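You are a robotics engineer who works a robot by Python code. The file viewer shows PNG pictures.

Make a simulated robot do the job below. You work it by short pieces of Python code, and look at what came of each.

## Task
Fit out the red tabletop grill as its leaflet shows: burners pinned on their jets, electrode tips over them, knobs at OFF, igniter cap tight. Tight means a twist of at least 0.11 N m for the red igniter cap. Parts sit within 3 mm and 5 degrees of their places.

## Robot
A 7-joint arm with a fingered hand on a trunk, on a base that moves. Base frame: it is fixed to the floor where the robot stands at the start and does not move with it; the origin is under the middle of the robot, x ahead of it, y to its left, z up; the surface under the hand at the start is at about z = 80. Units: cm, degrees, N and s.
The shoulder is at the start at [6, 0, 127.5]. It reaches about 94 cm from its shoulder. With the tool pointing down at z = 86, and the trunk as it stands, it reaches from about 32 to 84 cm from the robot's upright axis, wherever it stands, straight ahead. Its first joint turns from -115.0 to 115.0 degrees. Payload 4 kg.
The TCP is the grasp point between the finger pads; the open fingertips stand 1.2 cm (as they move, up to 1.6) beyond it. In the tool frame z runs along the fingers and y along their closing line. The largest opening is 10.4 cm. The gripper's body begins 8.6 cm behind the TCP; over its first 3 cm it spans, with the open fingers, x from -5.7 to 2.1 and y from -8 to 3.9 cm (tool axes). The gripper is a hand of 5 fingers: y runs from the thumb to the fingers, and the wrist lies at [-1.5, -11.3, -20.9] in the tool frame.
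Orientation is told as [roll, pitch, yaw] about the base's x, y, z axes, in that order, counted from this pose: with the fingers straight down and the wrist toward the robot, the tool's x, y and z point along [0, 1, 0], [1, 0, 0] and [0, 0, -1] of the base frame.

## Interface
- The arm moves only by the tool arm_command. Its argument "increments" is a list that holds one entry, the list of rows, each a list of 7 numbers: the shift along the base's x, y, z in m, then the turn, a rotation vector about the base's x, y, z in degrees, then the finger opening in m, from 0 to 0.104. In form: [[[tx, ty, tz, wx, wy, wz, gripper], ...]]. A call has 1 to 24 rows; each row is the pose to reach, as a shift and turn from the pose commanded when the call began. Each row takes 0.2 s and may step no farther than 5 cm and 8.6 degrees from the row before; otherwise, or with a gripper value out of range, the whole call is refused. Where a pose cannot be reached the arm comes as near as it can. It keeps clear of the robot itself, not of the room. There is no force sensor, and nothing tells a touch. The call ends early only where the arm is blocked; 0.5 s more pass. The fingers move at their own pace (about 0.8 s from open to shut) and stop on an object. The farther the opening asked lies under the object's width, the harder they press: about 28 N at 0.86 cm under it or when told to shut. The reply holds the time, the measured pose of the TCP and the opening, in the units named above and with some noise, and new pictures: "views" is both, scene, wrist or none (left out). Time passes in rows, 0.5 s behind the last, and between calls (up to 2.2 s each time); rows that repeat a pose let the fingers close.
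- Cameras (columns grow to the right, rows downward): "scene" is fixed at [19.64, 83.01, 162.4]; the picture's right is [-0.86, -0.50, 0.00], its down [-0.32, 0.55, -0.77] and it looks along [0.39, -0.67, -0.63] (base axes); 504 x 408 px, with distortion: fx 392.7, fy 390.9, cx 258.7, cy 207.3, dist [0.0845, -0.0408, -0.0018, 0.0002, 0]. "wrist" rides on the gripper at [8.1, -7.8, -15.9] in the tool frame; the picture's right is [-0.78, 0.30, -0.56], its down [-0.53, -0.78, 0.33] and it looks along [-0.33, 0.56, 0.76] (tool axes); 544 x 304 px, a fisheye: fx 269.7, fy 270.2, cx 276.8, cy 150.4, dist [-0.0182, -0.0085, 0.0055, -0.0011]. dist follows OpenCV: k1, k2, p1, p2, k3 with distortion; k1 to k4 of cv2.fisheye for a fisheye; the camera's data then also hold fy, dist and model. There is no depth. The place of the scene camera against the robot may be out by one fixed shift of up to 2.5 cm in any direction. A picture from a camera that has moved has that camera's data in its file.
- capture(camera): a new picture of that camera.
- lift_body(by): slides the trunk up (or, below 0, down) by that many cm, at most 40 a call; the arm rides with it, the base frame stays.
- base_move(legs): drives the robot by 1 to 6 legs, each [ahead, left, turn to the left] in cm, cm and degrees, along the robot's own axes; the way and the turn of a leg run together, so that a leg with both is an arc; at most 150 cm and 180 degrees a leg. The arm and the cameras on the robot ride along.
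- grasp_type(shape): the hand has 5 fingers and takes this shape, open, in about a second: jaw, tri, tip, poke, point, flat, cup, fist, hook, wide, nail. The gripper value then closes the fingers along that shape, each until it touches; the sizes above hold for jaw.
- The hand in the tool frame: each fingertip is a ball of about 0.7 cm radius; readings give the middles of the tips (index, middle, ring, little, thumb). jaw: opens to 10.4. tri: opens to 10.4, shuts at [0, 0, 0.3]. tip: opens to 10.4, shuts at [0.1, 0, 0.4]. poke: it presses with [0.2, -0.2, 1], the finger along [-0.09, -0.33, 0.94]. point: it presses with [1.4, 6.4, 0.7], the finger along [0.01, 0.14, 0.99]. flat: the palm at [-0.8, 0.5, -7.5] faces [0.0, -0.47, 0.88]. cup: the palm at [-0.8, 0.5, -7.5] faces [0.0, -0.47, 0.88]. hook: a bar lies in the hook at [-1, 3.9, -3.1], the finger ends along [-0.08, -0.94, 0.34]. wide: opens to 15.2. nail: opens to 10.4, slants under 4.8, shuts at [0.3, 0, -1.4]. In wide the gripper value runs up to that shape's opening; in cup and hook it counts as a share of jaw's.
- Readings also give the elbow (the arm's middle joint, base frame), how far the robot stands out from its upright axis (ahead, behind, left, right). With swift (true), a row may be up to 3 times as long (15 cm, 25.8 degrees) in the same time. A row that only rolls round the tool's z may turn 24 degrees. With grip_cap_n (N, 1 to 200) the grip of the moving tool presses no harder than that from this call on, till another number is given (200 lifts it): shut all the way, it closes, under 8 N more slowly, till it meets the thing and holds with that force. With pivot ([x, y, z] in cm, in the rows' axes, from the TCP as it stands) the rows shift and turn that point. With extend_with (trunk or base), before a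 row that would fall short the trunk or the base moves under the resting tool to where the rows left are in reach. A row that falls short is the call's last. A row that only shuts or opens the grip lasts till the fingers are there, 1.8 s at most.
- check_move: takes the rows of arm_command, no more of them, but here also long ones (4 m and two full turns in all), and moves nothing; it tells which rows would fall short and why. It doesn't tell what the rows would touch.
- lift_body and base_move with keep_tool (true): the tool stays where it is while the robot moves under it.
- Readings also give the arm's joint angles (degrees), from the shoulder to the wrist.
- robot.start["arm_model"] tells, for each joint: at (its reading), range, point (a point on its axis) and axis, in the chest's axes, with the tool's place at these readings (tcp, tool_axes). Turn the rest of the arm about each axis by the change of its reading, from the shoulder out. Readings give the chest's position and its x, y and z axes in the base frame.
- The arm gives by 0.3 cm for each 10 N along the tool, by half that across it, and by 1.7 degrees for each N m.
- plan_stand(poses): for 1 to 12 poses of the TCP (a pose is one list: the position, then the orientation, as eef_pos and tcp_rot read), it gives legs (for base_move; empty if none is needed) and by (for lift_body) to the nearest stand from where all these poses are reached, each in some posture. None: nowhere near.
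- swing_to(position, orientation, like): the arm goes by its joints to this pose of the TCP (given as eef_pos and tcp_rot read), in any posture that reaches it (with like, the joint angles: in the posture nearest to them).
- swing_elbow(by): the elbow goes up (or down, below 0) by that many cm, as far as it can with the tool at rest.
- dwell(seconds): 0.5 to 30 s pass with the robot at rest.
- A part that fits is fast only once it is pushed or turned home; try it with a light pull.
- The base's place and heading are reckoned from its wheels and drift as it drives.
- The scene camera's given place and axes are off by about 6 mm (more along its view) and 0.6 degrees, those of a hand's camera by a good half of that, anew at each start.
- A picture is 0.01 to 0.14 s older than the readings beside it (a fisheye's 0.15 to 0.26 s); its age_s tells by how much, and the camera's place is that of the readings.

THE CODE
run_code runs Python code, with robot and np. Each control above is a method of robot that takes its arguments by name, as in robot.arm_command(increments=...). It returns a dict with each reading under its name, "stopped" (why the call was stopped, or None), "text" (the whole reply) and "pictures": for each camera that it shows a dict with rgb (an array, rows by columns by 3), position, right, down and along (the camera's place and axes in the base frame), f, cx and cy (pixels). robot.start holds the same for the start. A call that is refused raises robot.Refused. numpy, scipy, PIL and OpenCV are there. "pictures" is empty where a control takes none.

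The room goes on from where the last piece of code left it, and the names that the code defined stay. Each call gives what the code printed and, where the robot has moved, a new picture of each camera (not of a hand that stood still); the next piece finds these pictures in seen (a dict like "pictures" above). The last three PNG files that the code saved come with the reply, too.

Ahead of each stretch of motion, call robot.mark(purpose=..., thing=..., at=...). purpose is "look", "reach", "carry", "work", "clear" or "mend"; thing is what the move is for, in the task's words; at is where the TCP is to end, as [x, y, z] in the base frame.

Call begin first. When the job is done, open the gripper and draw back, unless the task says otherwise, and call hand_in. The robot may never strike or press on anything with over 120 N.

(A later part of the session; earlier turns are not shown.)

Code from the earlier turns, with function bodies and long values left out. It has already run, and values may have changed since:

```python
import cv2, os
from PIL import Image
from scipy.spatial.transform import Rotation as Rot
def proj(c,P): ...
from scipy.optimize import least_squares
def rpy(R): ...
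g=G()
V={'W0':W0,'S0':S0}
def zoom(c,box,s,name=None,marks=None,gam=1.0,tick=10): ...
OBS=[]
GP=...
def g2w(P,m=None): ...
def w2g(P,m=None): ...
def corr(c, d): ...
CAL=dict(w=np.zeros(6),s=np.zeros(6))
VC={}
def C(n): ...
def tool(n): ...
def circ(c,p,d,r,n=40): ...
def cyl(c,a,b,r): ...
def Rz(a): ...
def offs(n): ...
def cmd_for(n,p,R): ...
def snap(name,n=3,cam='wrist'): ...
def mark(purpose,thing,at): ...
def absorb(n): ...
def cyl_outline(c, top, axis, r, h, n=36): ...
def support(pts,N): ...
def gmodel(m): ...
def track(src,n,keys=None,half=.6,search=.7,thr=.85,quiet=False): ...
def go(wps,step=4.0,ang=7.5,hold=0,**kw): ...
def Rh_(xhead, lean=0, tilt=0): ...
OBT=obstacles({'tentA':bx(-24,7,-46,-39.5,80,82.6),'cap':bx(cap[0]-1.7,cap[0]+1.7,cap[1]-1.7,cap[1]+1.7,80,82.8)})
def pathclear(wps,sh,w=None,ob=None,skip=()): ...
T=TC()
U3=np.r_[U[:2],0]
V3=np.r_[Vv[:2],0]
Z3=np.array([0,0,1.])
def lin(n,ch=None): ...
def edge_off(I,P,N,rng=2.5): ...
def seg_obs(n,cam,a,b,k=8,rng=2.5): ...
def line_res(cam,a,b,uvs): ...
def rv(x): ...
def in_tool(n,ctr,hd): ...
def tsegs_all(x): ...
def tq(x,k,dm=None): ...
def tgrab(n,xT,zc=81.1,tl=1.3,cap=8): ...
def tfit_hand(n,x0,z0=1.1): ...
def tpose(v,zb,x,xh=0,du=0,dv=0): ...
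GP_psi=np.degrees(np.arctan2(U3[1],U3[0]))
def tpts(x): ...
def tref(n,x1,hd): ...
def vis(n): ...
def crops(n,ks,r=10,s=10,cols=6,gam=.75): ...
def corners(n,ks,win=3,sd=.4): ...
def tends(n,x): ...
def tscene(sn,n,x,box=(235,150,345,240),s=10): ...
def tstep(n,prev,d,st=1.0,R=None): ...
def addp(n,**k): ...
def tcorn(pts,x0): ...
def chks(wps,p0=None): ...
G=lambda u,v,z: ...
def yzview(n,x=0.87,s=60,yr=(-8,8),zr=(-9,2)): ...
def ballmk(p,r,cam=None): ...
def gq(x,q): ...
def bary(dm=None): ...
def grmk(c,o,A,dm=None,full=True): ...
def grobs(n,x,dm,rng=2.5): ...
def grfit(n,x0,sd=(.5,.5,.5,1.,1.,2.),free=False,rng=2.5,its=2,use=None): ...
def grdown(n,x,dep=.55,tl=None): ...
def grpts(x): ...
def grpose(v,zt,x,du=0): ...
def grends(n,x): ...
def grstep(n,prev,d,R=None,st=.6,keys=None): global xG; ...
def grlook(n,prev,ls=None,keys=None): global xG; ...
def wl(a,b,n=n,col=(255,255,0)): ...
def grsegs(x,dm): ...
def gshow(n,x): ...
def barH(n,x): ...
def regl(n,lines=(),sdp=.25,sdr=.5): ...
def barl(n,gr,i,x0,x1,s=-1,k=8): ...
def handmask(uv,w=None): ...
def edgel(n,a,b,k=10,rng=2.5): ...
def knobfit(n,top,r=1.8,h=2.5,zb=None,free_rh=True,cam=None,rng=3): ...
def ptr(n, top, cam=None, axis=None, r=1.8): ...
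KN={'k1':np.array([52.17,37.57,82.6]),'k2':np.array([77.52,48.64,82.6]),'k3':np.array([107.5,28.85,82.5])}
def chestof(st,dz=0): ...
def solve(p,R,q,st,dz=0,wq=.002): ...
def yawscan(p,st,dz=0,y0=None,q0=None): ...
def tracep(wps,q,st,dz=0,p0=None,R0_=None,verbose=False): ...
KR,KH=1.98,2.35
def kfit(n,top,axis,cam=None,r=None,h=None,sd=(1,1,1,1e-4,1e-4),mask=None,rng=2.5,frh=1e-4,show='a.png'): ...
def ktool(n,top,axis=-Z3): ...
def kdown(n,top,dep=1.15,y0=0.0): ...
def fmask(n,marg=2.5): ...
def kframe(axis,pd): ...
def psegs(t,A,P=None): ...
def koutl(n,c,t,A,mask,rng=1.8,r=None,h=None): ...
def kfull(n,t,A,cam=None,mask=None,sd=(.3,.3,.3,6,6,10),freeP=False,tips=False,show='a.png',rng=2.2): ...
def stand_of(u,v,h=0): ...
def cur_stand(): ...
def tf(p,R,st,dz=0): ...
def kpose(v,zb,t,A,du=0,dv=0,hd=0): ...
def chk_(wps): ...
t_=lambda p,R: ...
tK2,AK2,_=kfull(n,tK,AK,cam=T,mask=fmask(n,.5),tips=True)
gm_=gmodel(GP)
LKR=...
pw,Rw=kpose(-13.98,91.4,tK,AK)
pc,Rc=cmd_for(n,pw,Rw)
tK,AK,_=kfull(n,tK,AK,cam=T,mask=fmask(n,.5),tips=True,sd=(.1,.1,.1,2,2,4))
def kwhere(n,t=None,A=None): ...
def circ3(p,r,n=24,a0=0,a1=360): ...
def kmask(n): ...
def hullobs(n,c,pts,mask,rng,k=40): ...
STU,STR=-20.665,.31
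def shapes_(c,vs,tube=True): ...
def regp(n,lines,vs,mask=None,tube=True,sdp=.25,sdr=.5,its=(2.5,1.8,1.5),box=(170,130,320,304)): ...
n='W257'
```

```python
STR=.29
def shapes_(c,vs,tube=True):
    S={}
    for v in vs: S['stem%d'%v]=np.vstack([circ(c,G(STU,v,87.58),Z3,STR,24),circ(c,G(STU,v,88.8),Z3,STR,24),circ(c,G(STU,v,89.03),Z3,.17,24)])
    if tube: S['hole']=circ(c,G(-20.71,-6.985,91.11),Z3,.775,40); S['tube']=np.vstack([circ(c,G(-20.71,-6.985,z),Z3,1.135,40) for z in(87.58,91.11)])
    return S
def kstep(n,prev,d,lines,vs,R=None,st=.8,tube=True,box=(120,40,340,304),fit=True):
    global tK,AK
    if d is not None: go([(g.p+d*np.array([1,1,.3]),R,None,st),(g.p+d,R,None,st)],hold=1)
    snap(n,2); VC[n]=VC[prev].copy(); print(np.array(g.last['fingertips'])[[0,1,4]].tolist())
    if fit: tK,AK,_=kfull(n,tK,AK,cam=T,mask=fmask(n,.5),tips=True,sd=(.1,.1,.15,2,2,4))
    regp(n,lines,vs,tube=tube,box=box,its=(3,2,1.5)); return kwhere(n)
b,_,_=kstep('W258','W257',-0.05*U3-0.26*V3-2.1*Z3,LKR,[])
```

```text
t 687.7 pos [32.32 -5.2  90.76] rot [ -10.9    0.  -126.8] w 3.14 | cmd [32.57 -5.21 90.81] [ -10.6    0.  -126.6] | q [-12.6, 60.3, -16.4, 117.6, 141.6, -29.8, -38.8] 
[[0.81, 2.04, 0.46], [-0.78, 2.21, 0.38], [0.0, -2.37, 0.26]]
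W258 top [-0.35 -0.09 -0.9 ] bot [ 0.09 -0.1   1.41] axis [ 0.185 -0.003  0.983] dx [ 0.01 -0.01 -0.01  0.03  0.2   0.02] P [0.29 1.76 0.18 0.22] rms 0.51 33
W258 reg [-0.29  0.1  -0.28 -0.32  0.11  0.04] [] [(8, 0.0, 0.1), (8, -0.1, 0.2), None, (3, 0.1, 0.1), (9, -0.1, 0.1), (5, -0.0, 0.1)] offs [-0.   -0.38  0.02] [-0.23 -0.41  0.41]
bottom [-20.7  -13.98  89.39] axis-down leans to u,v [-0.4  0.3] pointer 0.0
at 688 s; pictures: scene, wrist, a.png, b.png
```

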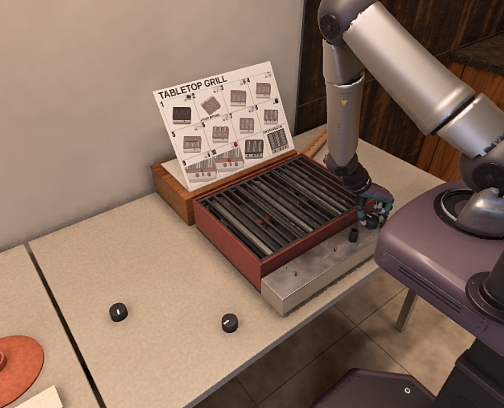

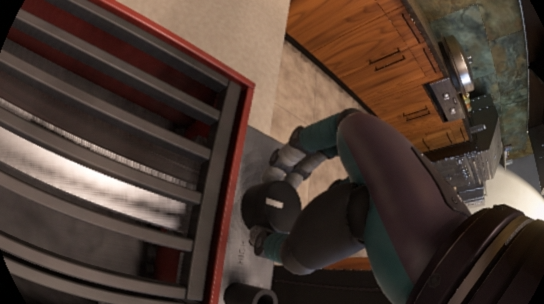

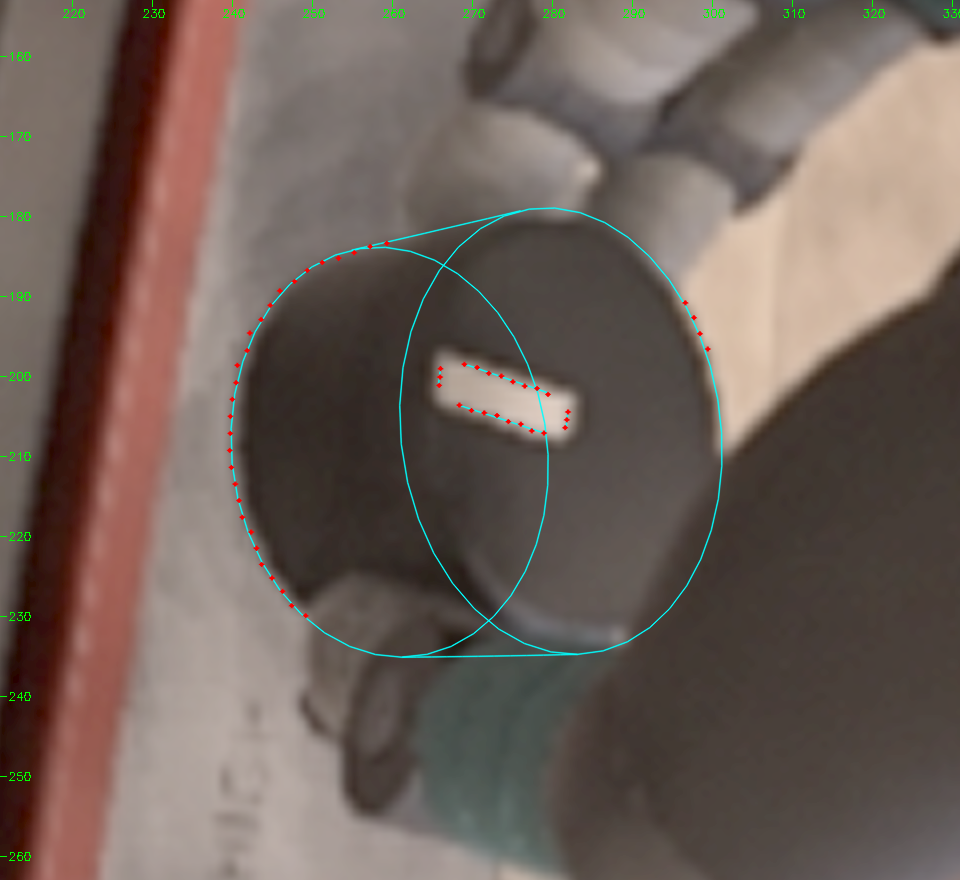

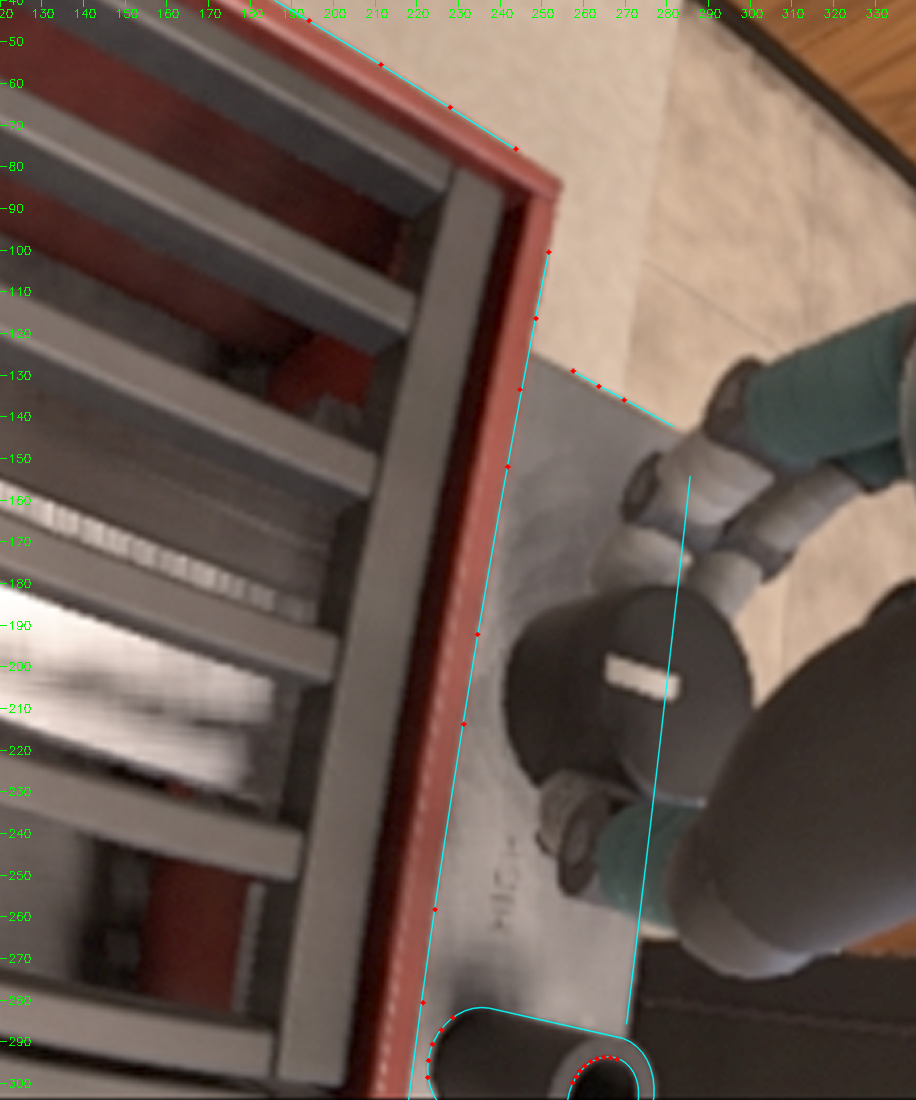

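```python
b,_,_=kstep('W259','W258',0.03*U3-0.95*Z3,LKR,[],st=.3)
```

```text
t 688.9 pos [32.43 -5.21 89.8 ] rot [ -10.9    0.  -126.8] w 3.14 | cmd [32.6  -5.23 89.86] [ -10.6    0.  -126.6] | q [-12.5, 62.1, -16.2, 116.5, 141.4, -29.3, -38.1] 
[[0.81, 2.04, 0.46], [-0.78, 2.21, 0.38], [0.0, -2.37, 0.26]]
W259 top [-0.39 -0.08 -0.91] bot [-0.01 -0.08  1.41] axis [0.162 0.001 0.987] dx [-0.07  0.01 -0.    0.12 -1.34  0.3 ] P [0.29 1.76 0.18 0.22] rms 0.79 24
W259 reg [-0.25  0.1  -0.13 -0.08  0.07  0.16] [] [(7, -0.0, 0.1), (6, -0.1, 0.4), None, (2, 0.1, 0.0), None, (2, -0.1, 0.5)] offs [-0.06 -0.34  0.04] [-0.05 -0.48  0.4 ]
bottom [-20.69 -14.    88.44] axis-down leans to u,v [-1.7  0.2] pointer -0.2
at 689 s; pictures: scene, wrist, a.png, b.png
```

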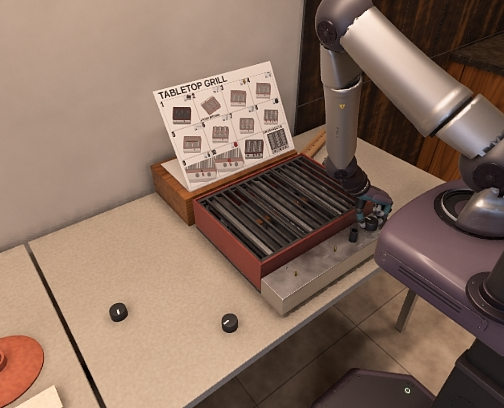

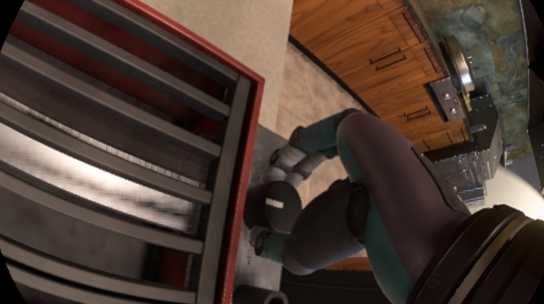

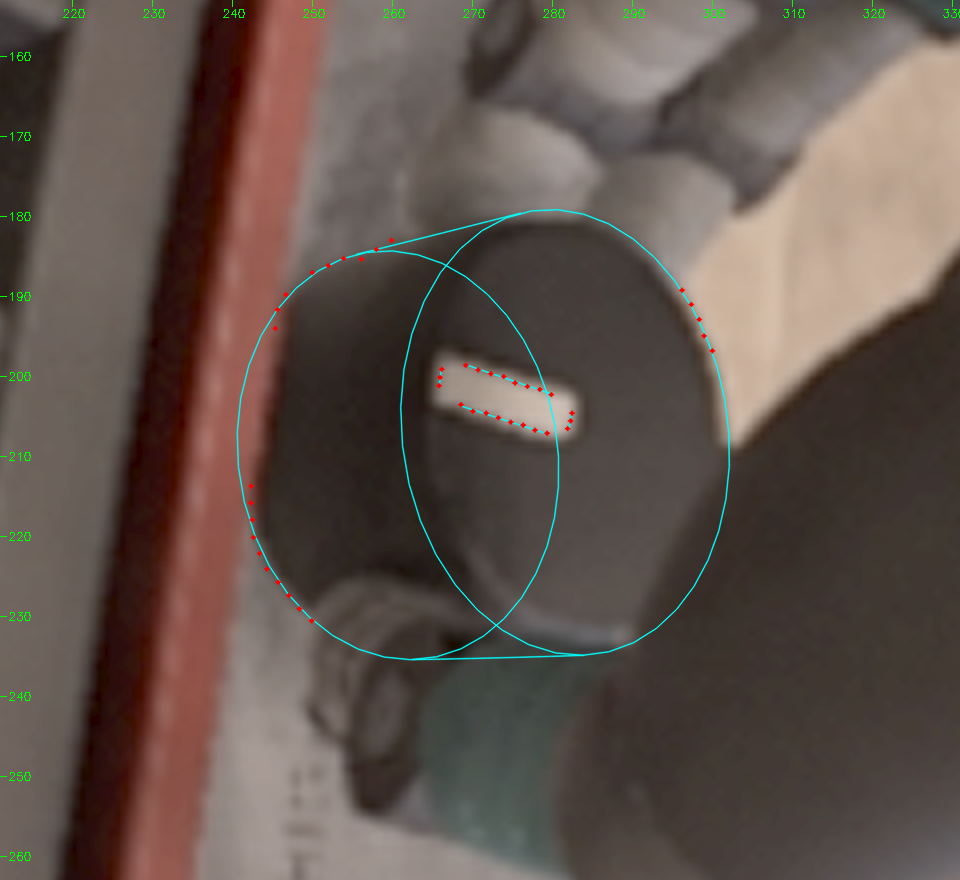

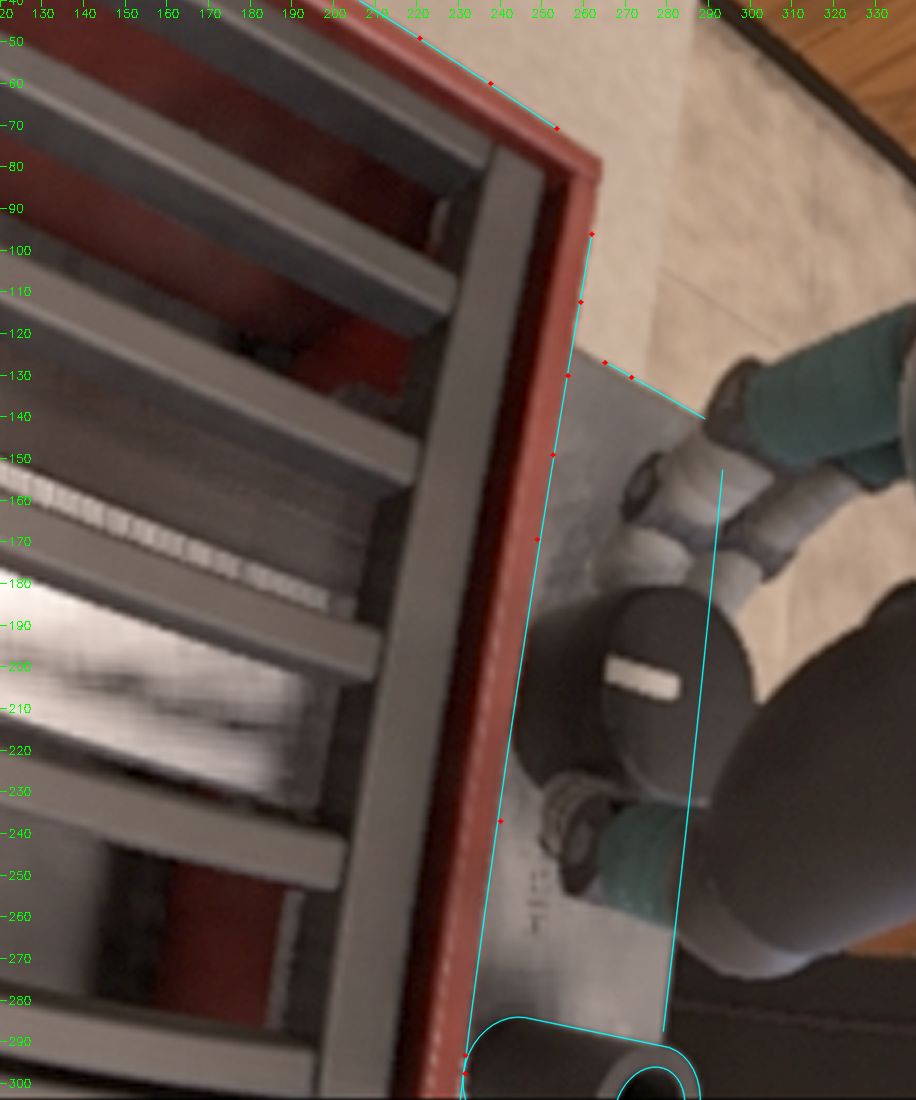

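```python
tK,AK,_=kfull('W258',tK,AK,cam=T,mask=fmask('W258',.5),tips=True,sd=(.2,.2,.2,4,4,4),show=None)
def pblob(n,box=(255,185,295,220)):
    I=V[n]['rgb'].astype(float).min(2)[box[1]:box[3],box[0]:box[2]]; c=proj(T,tK+AK@np.array([1.02,0,-.2])); Y,X=np.mgrid[box[1]:box[3],box[0]:box[2]]
    m=(X-c[0])**2+(Y-c[1])**2<12**2; lo,hi=np.percentile(I[m],30),I[m].max(); w=np.clip((I-lo)/(hi-lo)-.35,0,.3)*m; cx,cy=(w*X).sum()/w.sum(),(w*Y).sum()/w.sum()
    a=.5*np.degrees(np.arctan2(2*(w*(X-cx)*(Y-cy)).sum(),(w*((X-cx)**2-(Y-cy)**2)).sum())); return round(cx,2),round(cy,2),round(a,1)
print([pblob(k_) for k_ in('W257','W258','W259')])
mark('work','knob',g.p-1.1*Z3)
go([(g.p-1.15*Z3,None,None,.25)],hold=1,grip_cap_n=22)
b,_,_=kstep('W260','W259',None,LKR,[],fit=False); print(pblob('W260'))
```

```text
W258 top [-0.35 -0.09 -0.9 ] bot [ 0.09 -0.1   1.41] axis [ 0.185 -0.003  0.983] dx [ 0.07 -0.01  0.   -0.12  1.33 -0.27] P [0.29 1.76 0.18 0.22] rms 0.51 33
[(np.float64(274.67), np.float64(203.05), np.float64(18.8)), (np.float64(274.64), np.float64(203.03), np.float64(18.9)), (np.float64(275.17), np.float64(203.22), np.float64(17.8))]
t 691.0 pos [32.39 -5.15 88.98] rot [ -10.7   -0.1 -126.4] w 2.88 | cmd [32.6  -5.23 88.71] [ -10.6    0.  -126.6] | q [-12.8, 63.8, -16.2, 115.9, 140.8, -28.4, -37.1] 
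[[0.77, 2.0, 0.52], [-1.02, 2.28, 0.29], [-0.14, -2.33, 0.25]]
W260 reg [-0.23  0.05  0.05 -0.18 -0.38  0.25] [] [(6, -0.0, 0.1), (6, 0.1, 0.3), None, (1, -0.3, 0.0), None, (1, 0.1, 0.0)] offs [ 0.13 -0.16 -0.01] [0.12 0.17 0.01]
bottom [-20.69 -14.24  87.32] axis-down leans to u,v [0.3 0.2] pointer 0.4
(np.float64(277.51), np.float64(203.53), np.float64(18.5))
at 691 s; pictures: scene, wrist, b.png
```

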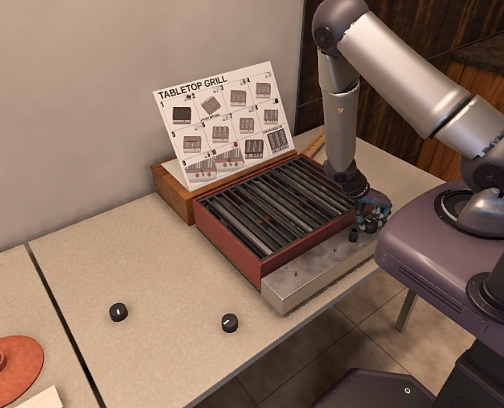

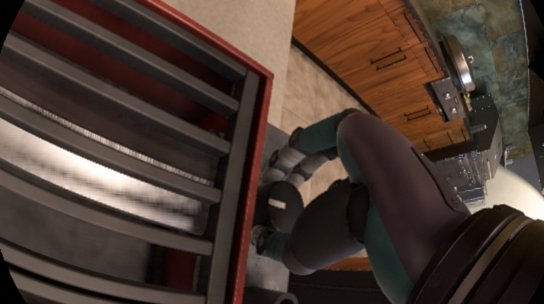

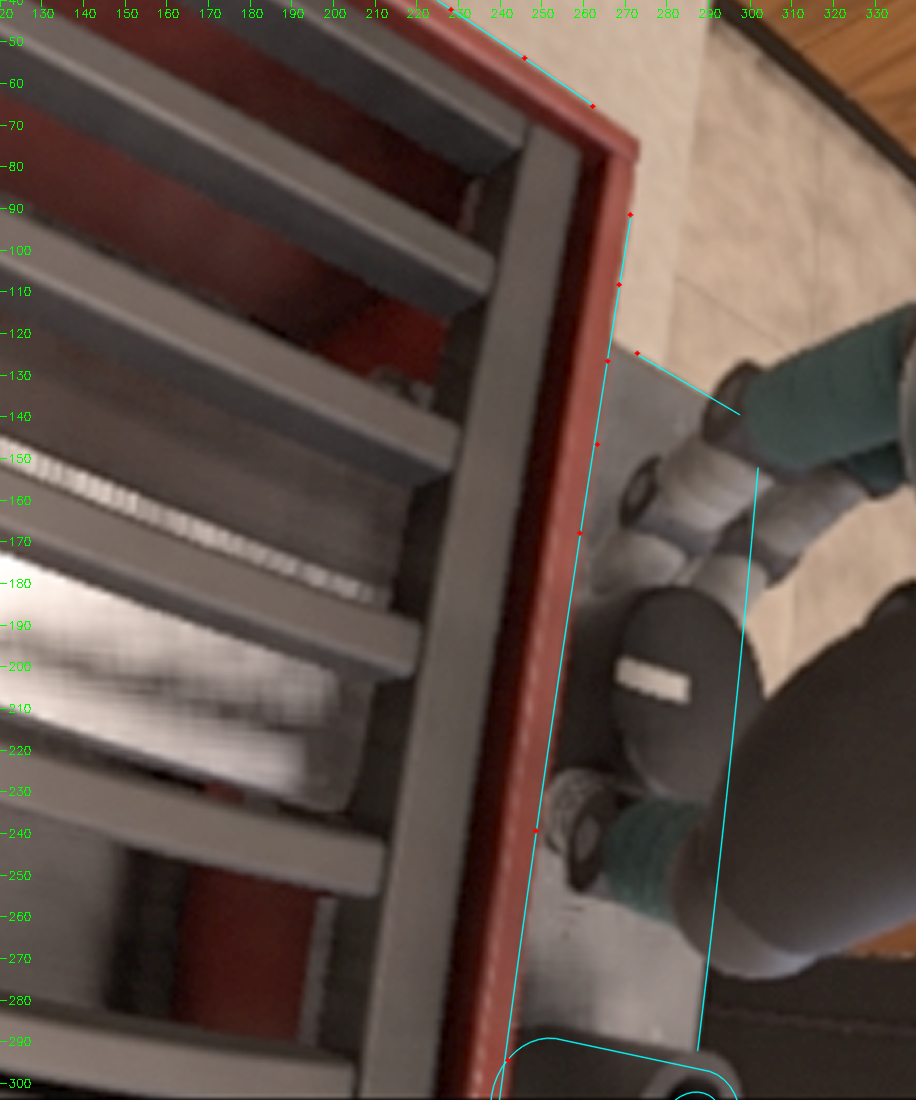

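```python
go([(g.p-0.3*Z3,None,None,.3)],hold=1); snap('W261',1); print(pblob('W261'),np.array(g.last['fingertips'])[[0,1,4]].tolist())
go([(np.r_[g.p[:2],89.3],None,None,.35)],hold=1); snap('W262',1); print(pblob('W262'),np.array(g.last['fingertips'])[[0,1,4]].tolist())
Image.fromarray(np.hstack([zoom(V[k_],(240,60,320,260),5,gam=.7) for k_ in('W260','W261','W262')])).save('a.png')
```

```text
t 691.8 pos [32.51 -5.27 88.94] rot [ -10.7   -0.1 -126.4] w 2.89 | cmd [32.6  -5.23 88.41] [ -10.6    0.  -126.6] | q [-12.6, 63.9, -16.2, 115.7, 140.7, -28.3, -37.1] 
(np.float64(279.02), np.float64(203.92), np.float64(21.3)) [[0.81, 1.85, 0.33], [-0.98, 2.08, 0.29], [-0.09, -2.29, 0.19]]
t 692.9 pos [32.39 -5.3  89.06] rot [ -10.7    0.  -126.3] w 2.81 | cmd [32.6  -5.23 89.3 ] [ -10.6    0.  -126.6] | q [-12.8, 63.5, -16.2, 116.2, 140.4, -28.2, -36.8] 
(np.float64(277.17), np.float64(203.46), np.float64(21.1)) [[0.88, 2.02, 0.34], [-0.91, 2.24, 0.42], [0.04, -2.2, 0.33]]
at 693 s; pictures: scene, wrist, a.png
```

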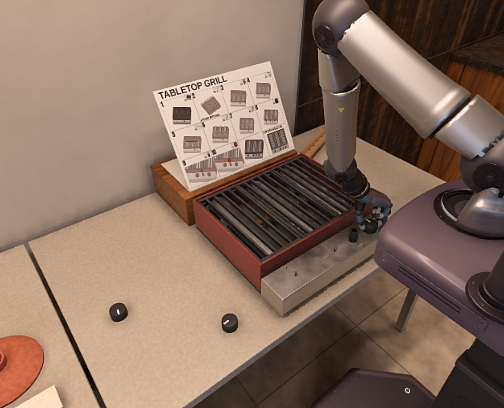

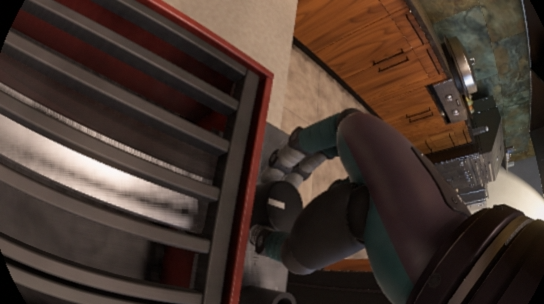

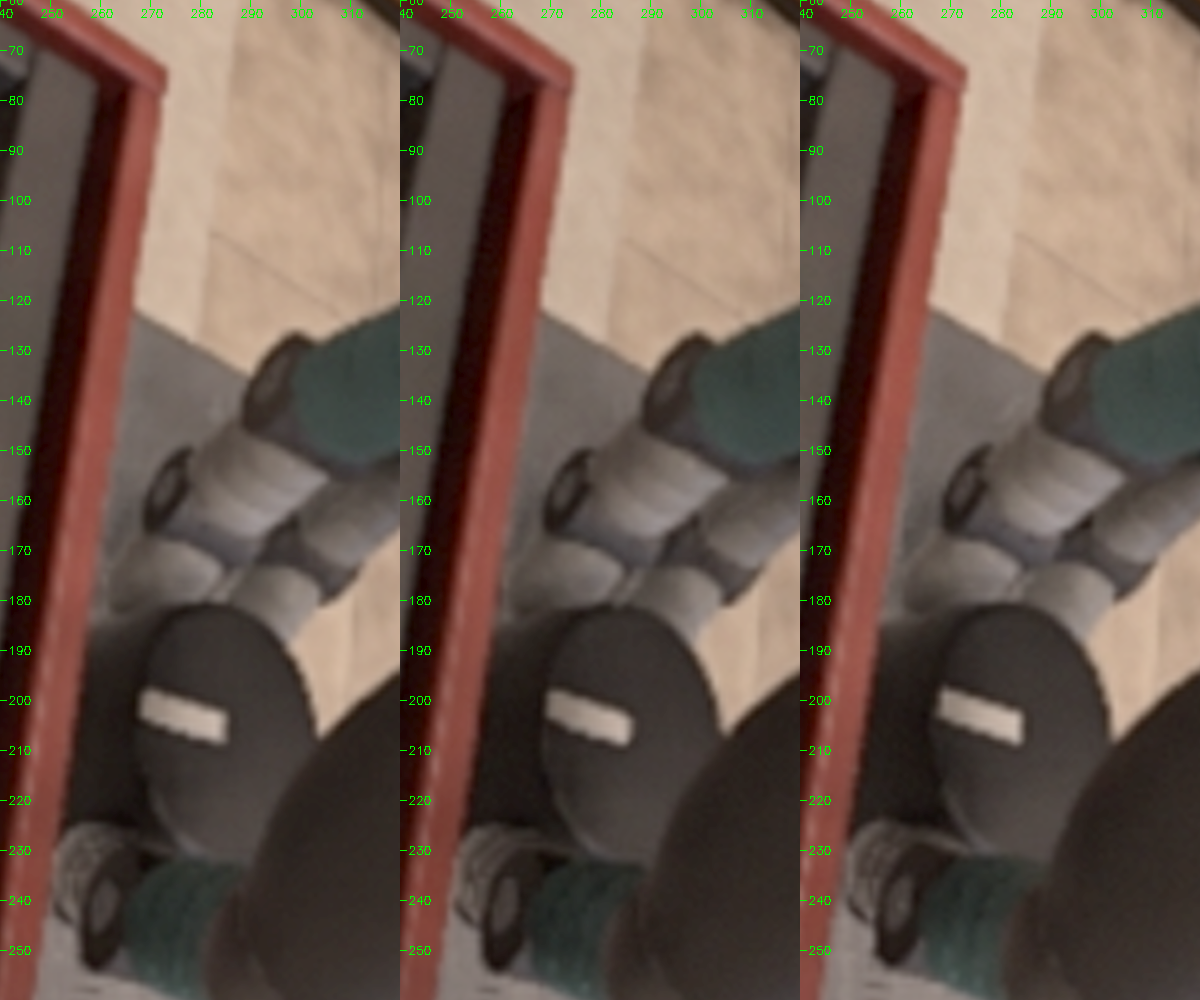

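```python
VC['W262']=VC['W259'].copy(); regp('W262',LKR,[],its=(3,2,1.5),box=(120,40,340,304))
def pthead(n,v,z=90.15):
    c=C(n); t=G(STU,v,z-.22); A=kframe(-Z3,U3); x=np.zeros(3)
    u0=pblob(n)[:2] if False else None
    for it in range(3):
        pose=lambda x:(t+x[0]*U3+x[1]*V3,Rz(x[2])@A)
        ob=[seg_obs(n,c,a,b,k_,3 if it==0 else 1.6) for a,b,k_ in psegs(*pose(x))]
        x=least_squares(lambda x:np.r_[np.concatenate([line_res(c,a,b,u)/.25 for (a,b,k_),u in zip(psegs(*pose(x)),ob)]),x/[.5,.5,20]],x,loss='soft_l1').x
    u=proj(c,t); zoom(V[n],(u[0]-45,u[1]-45,u[0]+45,u[1]+45),9,'a.png',gam=.6,marks=cyl(c,t,t-KH*Z3,KR)+[proj(c,np.array([a,b])) for a,b,k_ in psegs(*pose(x))]); print(n,'shift',x[:2].round(2),'pointer',x[2].round(1)); return x
pthead('W262',-13.98)
```

```text
W262 reg [-0.36  0.16 -0.12 -0.11  0.08  0.48] [] [(6, -0.0, 0.1), (5, 0.0, 0.5), None, (1, 0.1, 0.0), None, (2, 0.2, 0.5)] offs [-0.01 -0.3   0.41] [ 0.21 -0.21  0.04]
W262 shift [-0.08 -0.07] pointer 0.1
at 693 s; pictures: b.png, a.png
```

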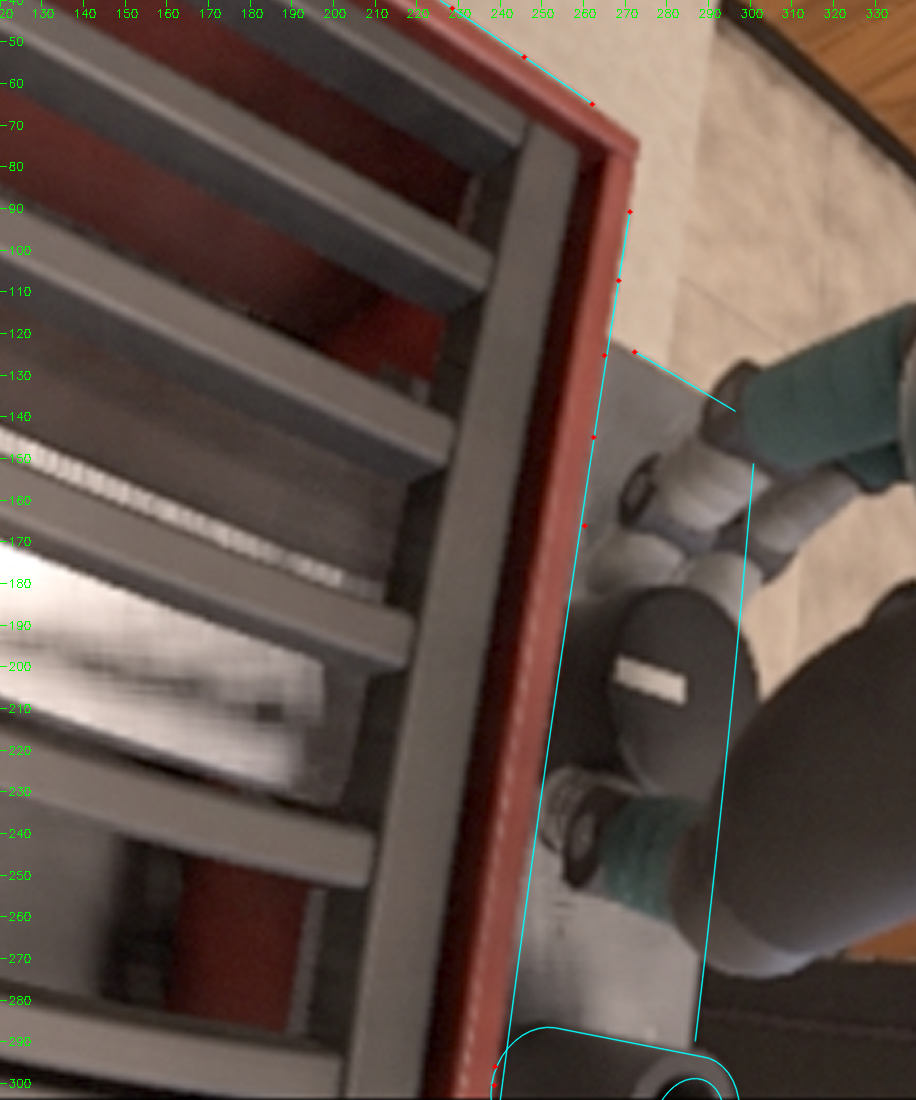

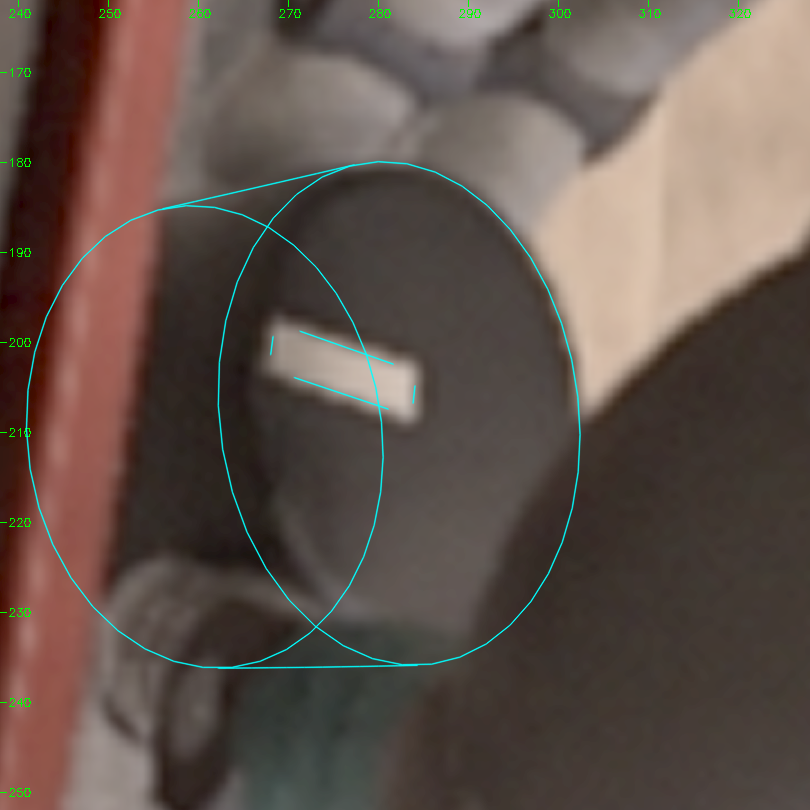

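```python
mark('clear','knob',g.p+6*Z3)
go([(np.r_[g.p[:2],89.05],None,4.9)],hold=2,grip_cap_n=15); print(np.array(g.last['fingertips'])[[0,1,4]].tolist())
go([(g.p+2.2*Z3,None,None,1.2),(g.p+7*Z3+1.5*V3-.5*U3,Rh_(-8,5),5.6,3)],hold=1)
n='W263'; snap(n,2); VC[n]=VC['W256'].copy()
nomask=lambda n:(lambda P:fmask(n,1.5)(P)&~handmask(P)&(P[:,1]<301)&(P[:,1]>3)&(P[:,0]>3))
regp(n,LKR,[],mask=nomask(n),its=(4,3,2,1.5),box=(100,60,300,304))
t_,A_,_=kfull(n,G(STU,-13.98,89.95),kframe(-Z3,U3),mask=nomask(n)); print(w2g(t_).round(2),np.degrees(np.arctan2(A_[1,0],A_[0,0]))-GP_psi)
```

```text
t 694.4 pos [32.3  -5.28 88.89] rot [ -10.7    0.2 -126.3] w 4.97 | cmd [32.6  -5.23 89.05] [ -10.6    0.  -126.6] | q [-12.6, 63.7, -16.1, 116.1, 140.4, -28.1, -36.8] 
[[0.85, 3.19, 0.37], [-0.87, 3.21, 0.41], [-0.02, -3.39, 0.31]]
t 696.0 pos [32.64 -3.53 95.9 ] rot [  -5.    -0.1 -119.9] w 5.42 | cmd [32.69 -3.65 96.05] [  -5.    -0.  -119.8] | q [-23.3, 51.1, -22.9, 127.9, 135.3, -24.3, -32.9] 
W263 reg [ 0.88  0.78  0.43  0.43 -2.64  2.  ] [] [(5, 0.2, 0.7), (12, 0.2, 0.1), (5, -0.2, 0.2), (5, 0.6, 0.3), (15, -0.4, 0.8), (28, 0.2, 0.5)] offs [ 0.43 -0.56  0.57] [1.37 2.88 0.47]
W263 top [32.16 -4.6  89.78] bot [32.35 -4.64 87.43] axis [ 0.08  -0.018 -0.997] dx [-0.25  0.04 -0.17  0.65  4.63 -2.11] P [0.29 1.76 0.18 0.22] rms 0.84 89
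[-21.01 -14.05  89.78] 2.088157367927547
at 696 s; pictures: scene, wrist, b.png, a.png
```

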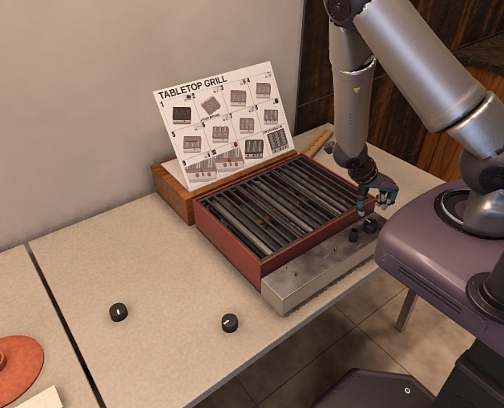

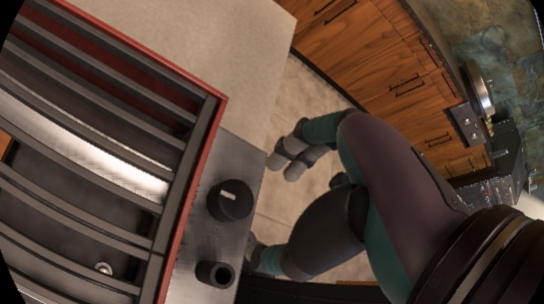

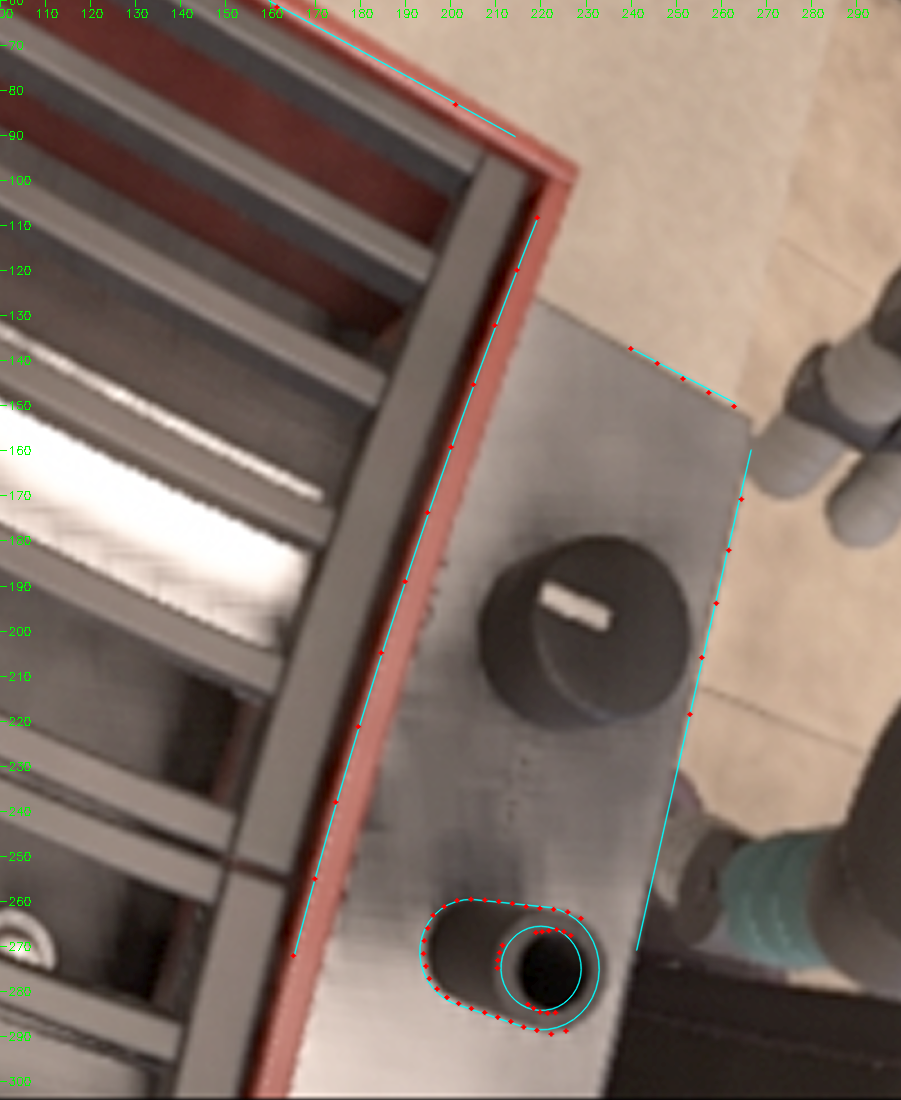

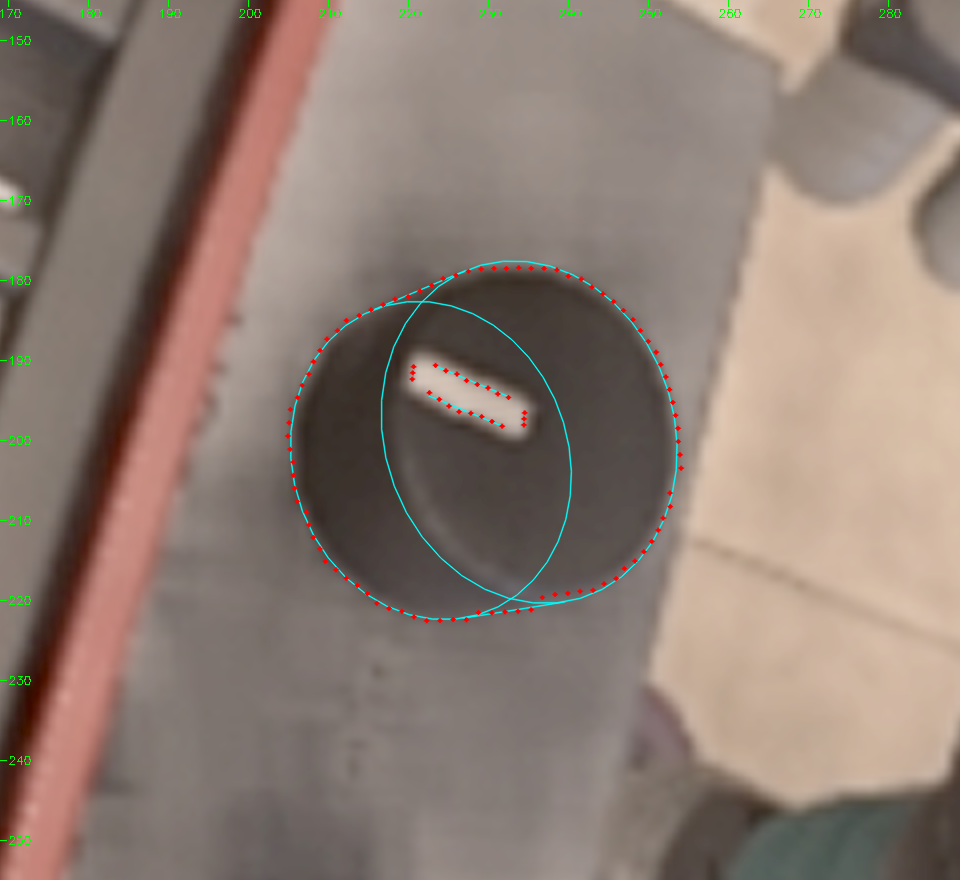

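```python
VC[n]=np.zeros(6); addp(n,rimFR=(229,97,.8),panFR=(267.3,153.3,.8),tube=(222.4,275.5,.6))
regp(n,LKR,[],mask=nomask(n),its=(1.8,1.5),box=(100,60,300,304))
t_,A_,_=kfull(n,G(STU,-13.98,89.95),kframe(-Z3,U3),mask=nomask(n)); print(w2g(t_).round(2),np.degrees(np.arctan2(A_[1,0],A_[0,0]))-GP_psi)
t_,A_,_=kfull(n,G(STU,-13.98,89.95),kframe(-Z3,U3),mask=nomask(n),sd=(.3,.3,.3,.01,.01,10),show=None); print(w2g(t_).round(2),np.degrees(np.arctan2(A_[1,0],A_[0,0]))-GP_psi)
```

```text
W263 reg [-0.4   0.18  0.09 -0.3  -0.25  0.03] [[0.4, 0.1], [1.1, 0.1], [0.1, -0.1]] [(12, -0.0, 0.1), (12, -0.2, 0.6), (5, 0.0, 0.2), (5, 0.1, 0.1), (30, -0.1, 0.1), (29, -0.2, 0.2)] offs [-0.1  -0.31  0.45] [-0.19  0.12  0.18]
W263 top [32.41 -4.69 89.89] bot [32.49 -4.67 87.54] axis [ 0.031  0.006 -1.   ] dx [-0.06 -0.02 -0.06  0.96  1.52 -2.17] P [0.29 1.76 0.18 0.22] rms 0.82 89
[-20.74 -14.04  89.89] 2.15946641446585
W263 top [32.46 -4.67 89.92] bot [32.46 -4.67 87.57] axis [ 0. -0. -1.] dx [-0.05 -0.01 -0.03  0.    0.   -0.44] P [0.29 1.76 0.18 0.22] rms 0.96 89
[-20.7  -14.01  89.92] 0.44491716468382236
at 696 s; pictures: b.png, a.png
```

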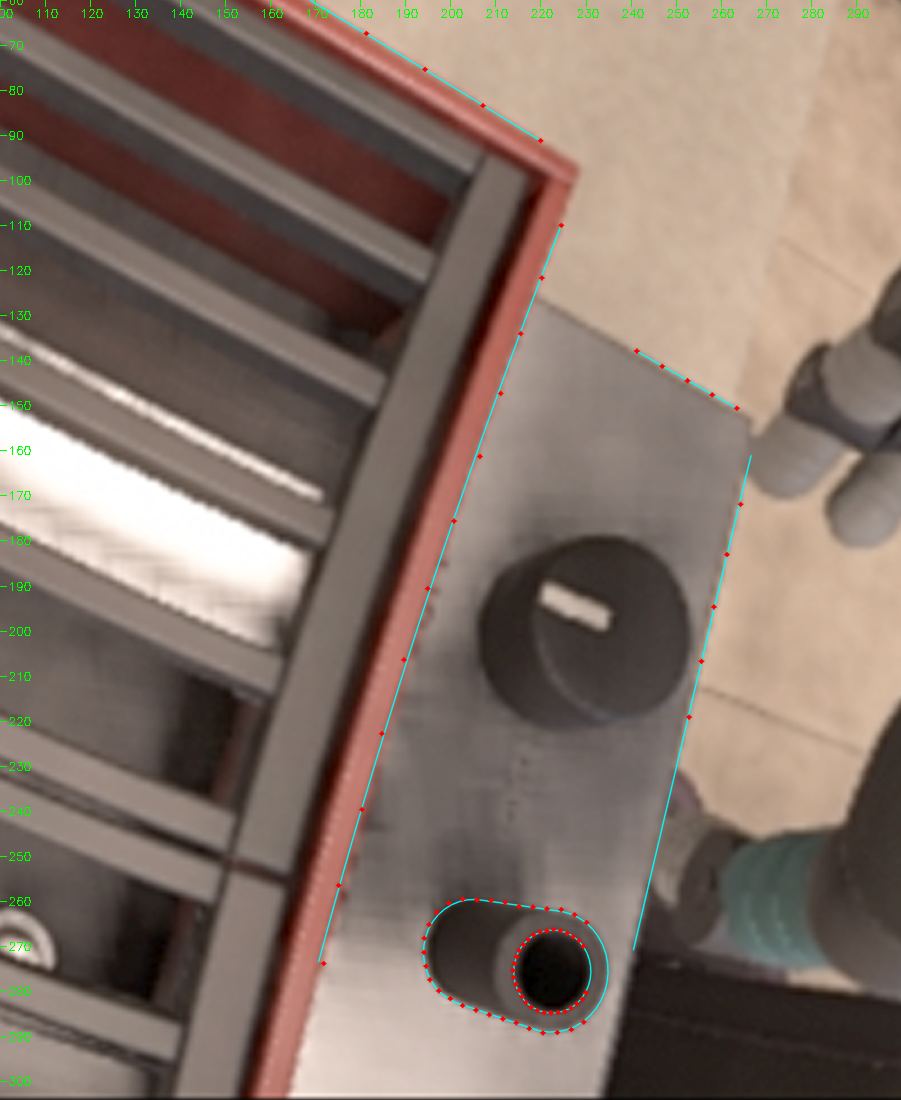

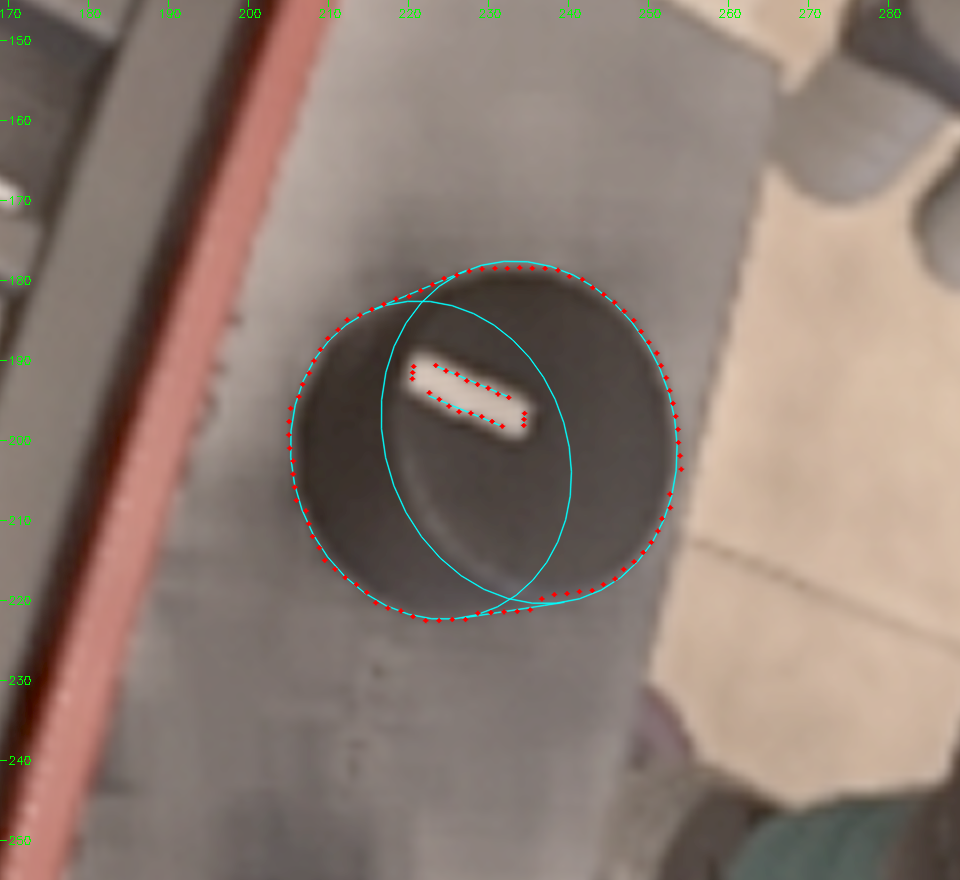

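```python
OBT['knobR']=np.array([-20.67,-13.98,88.8,1.7,1.7,1.25])
k=KN['k2']; Rk=Rh_(155); pk=k-0.8*Z3; pHv=pk+3.8*Z3
wps=[(G(-18,3,97.5),Rh_(22,2),None,4.5),(G(-14,22,97),Rh_(72),None,4.5),(G(-6,40,93),Rh_(122),None,4.8),(pHv+2*Z3-2*V3,Rh_(150),None,4.5),(pHv,Rk,5.6,2.5)]
pathclear(wps,'tri'); print(chk_(wps+[(pk,Rk)]))
mark('reach','knob',pk)
go(wps,ang=8.3,hold=1); n='W264'; snap(n,3); print(np.array(g.last['fingertips'])[[0,1,4]].tolist())
zoom(V[n],(170,130,330,290),6,'b.png',gam=.7,marks=cyl(C(n),k,k-2.35*Z3,1.98));
```

```text
min clear 3.1 ('middle', 'left') row 21 of 44
every row is in reach
t 699.1 pos [55.81 30.1  95.59] rot [ -0.3   0.2 -25.3] w 5.43 | cmd [56.11 30.19 95.86] [  0.    0.  -25.5] | q [-72.3, 55.8, -26.6, 111.7, 80.4, -11.0, -18.2] 
t 703.0 pos [77.15 48.61 85.6 ] rot [-0.   0.1 43.2] w 5.43 | cmd [77.52 48.64 85.6 ] [ 0.   0.  43.2] | q [-40.0, 90.9, 11.3, 36.8, 16.0, 19.7, -41.9] 
[[0.83, 3.38, 0.36], [-0.87, 3.53, 0.4], [0.01, -3.62, 0.24]]
at 703 s; pictures: scene, wrist, b.png
```

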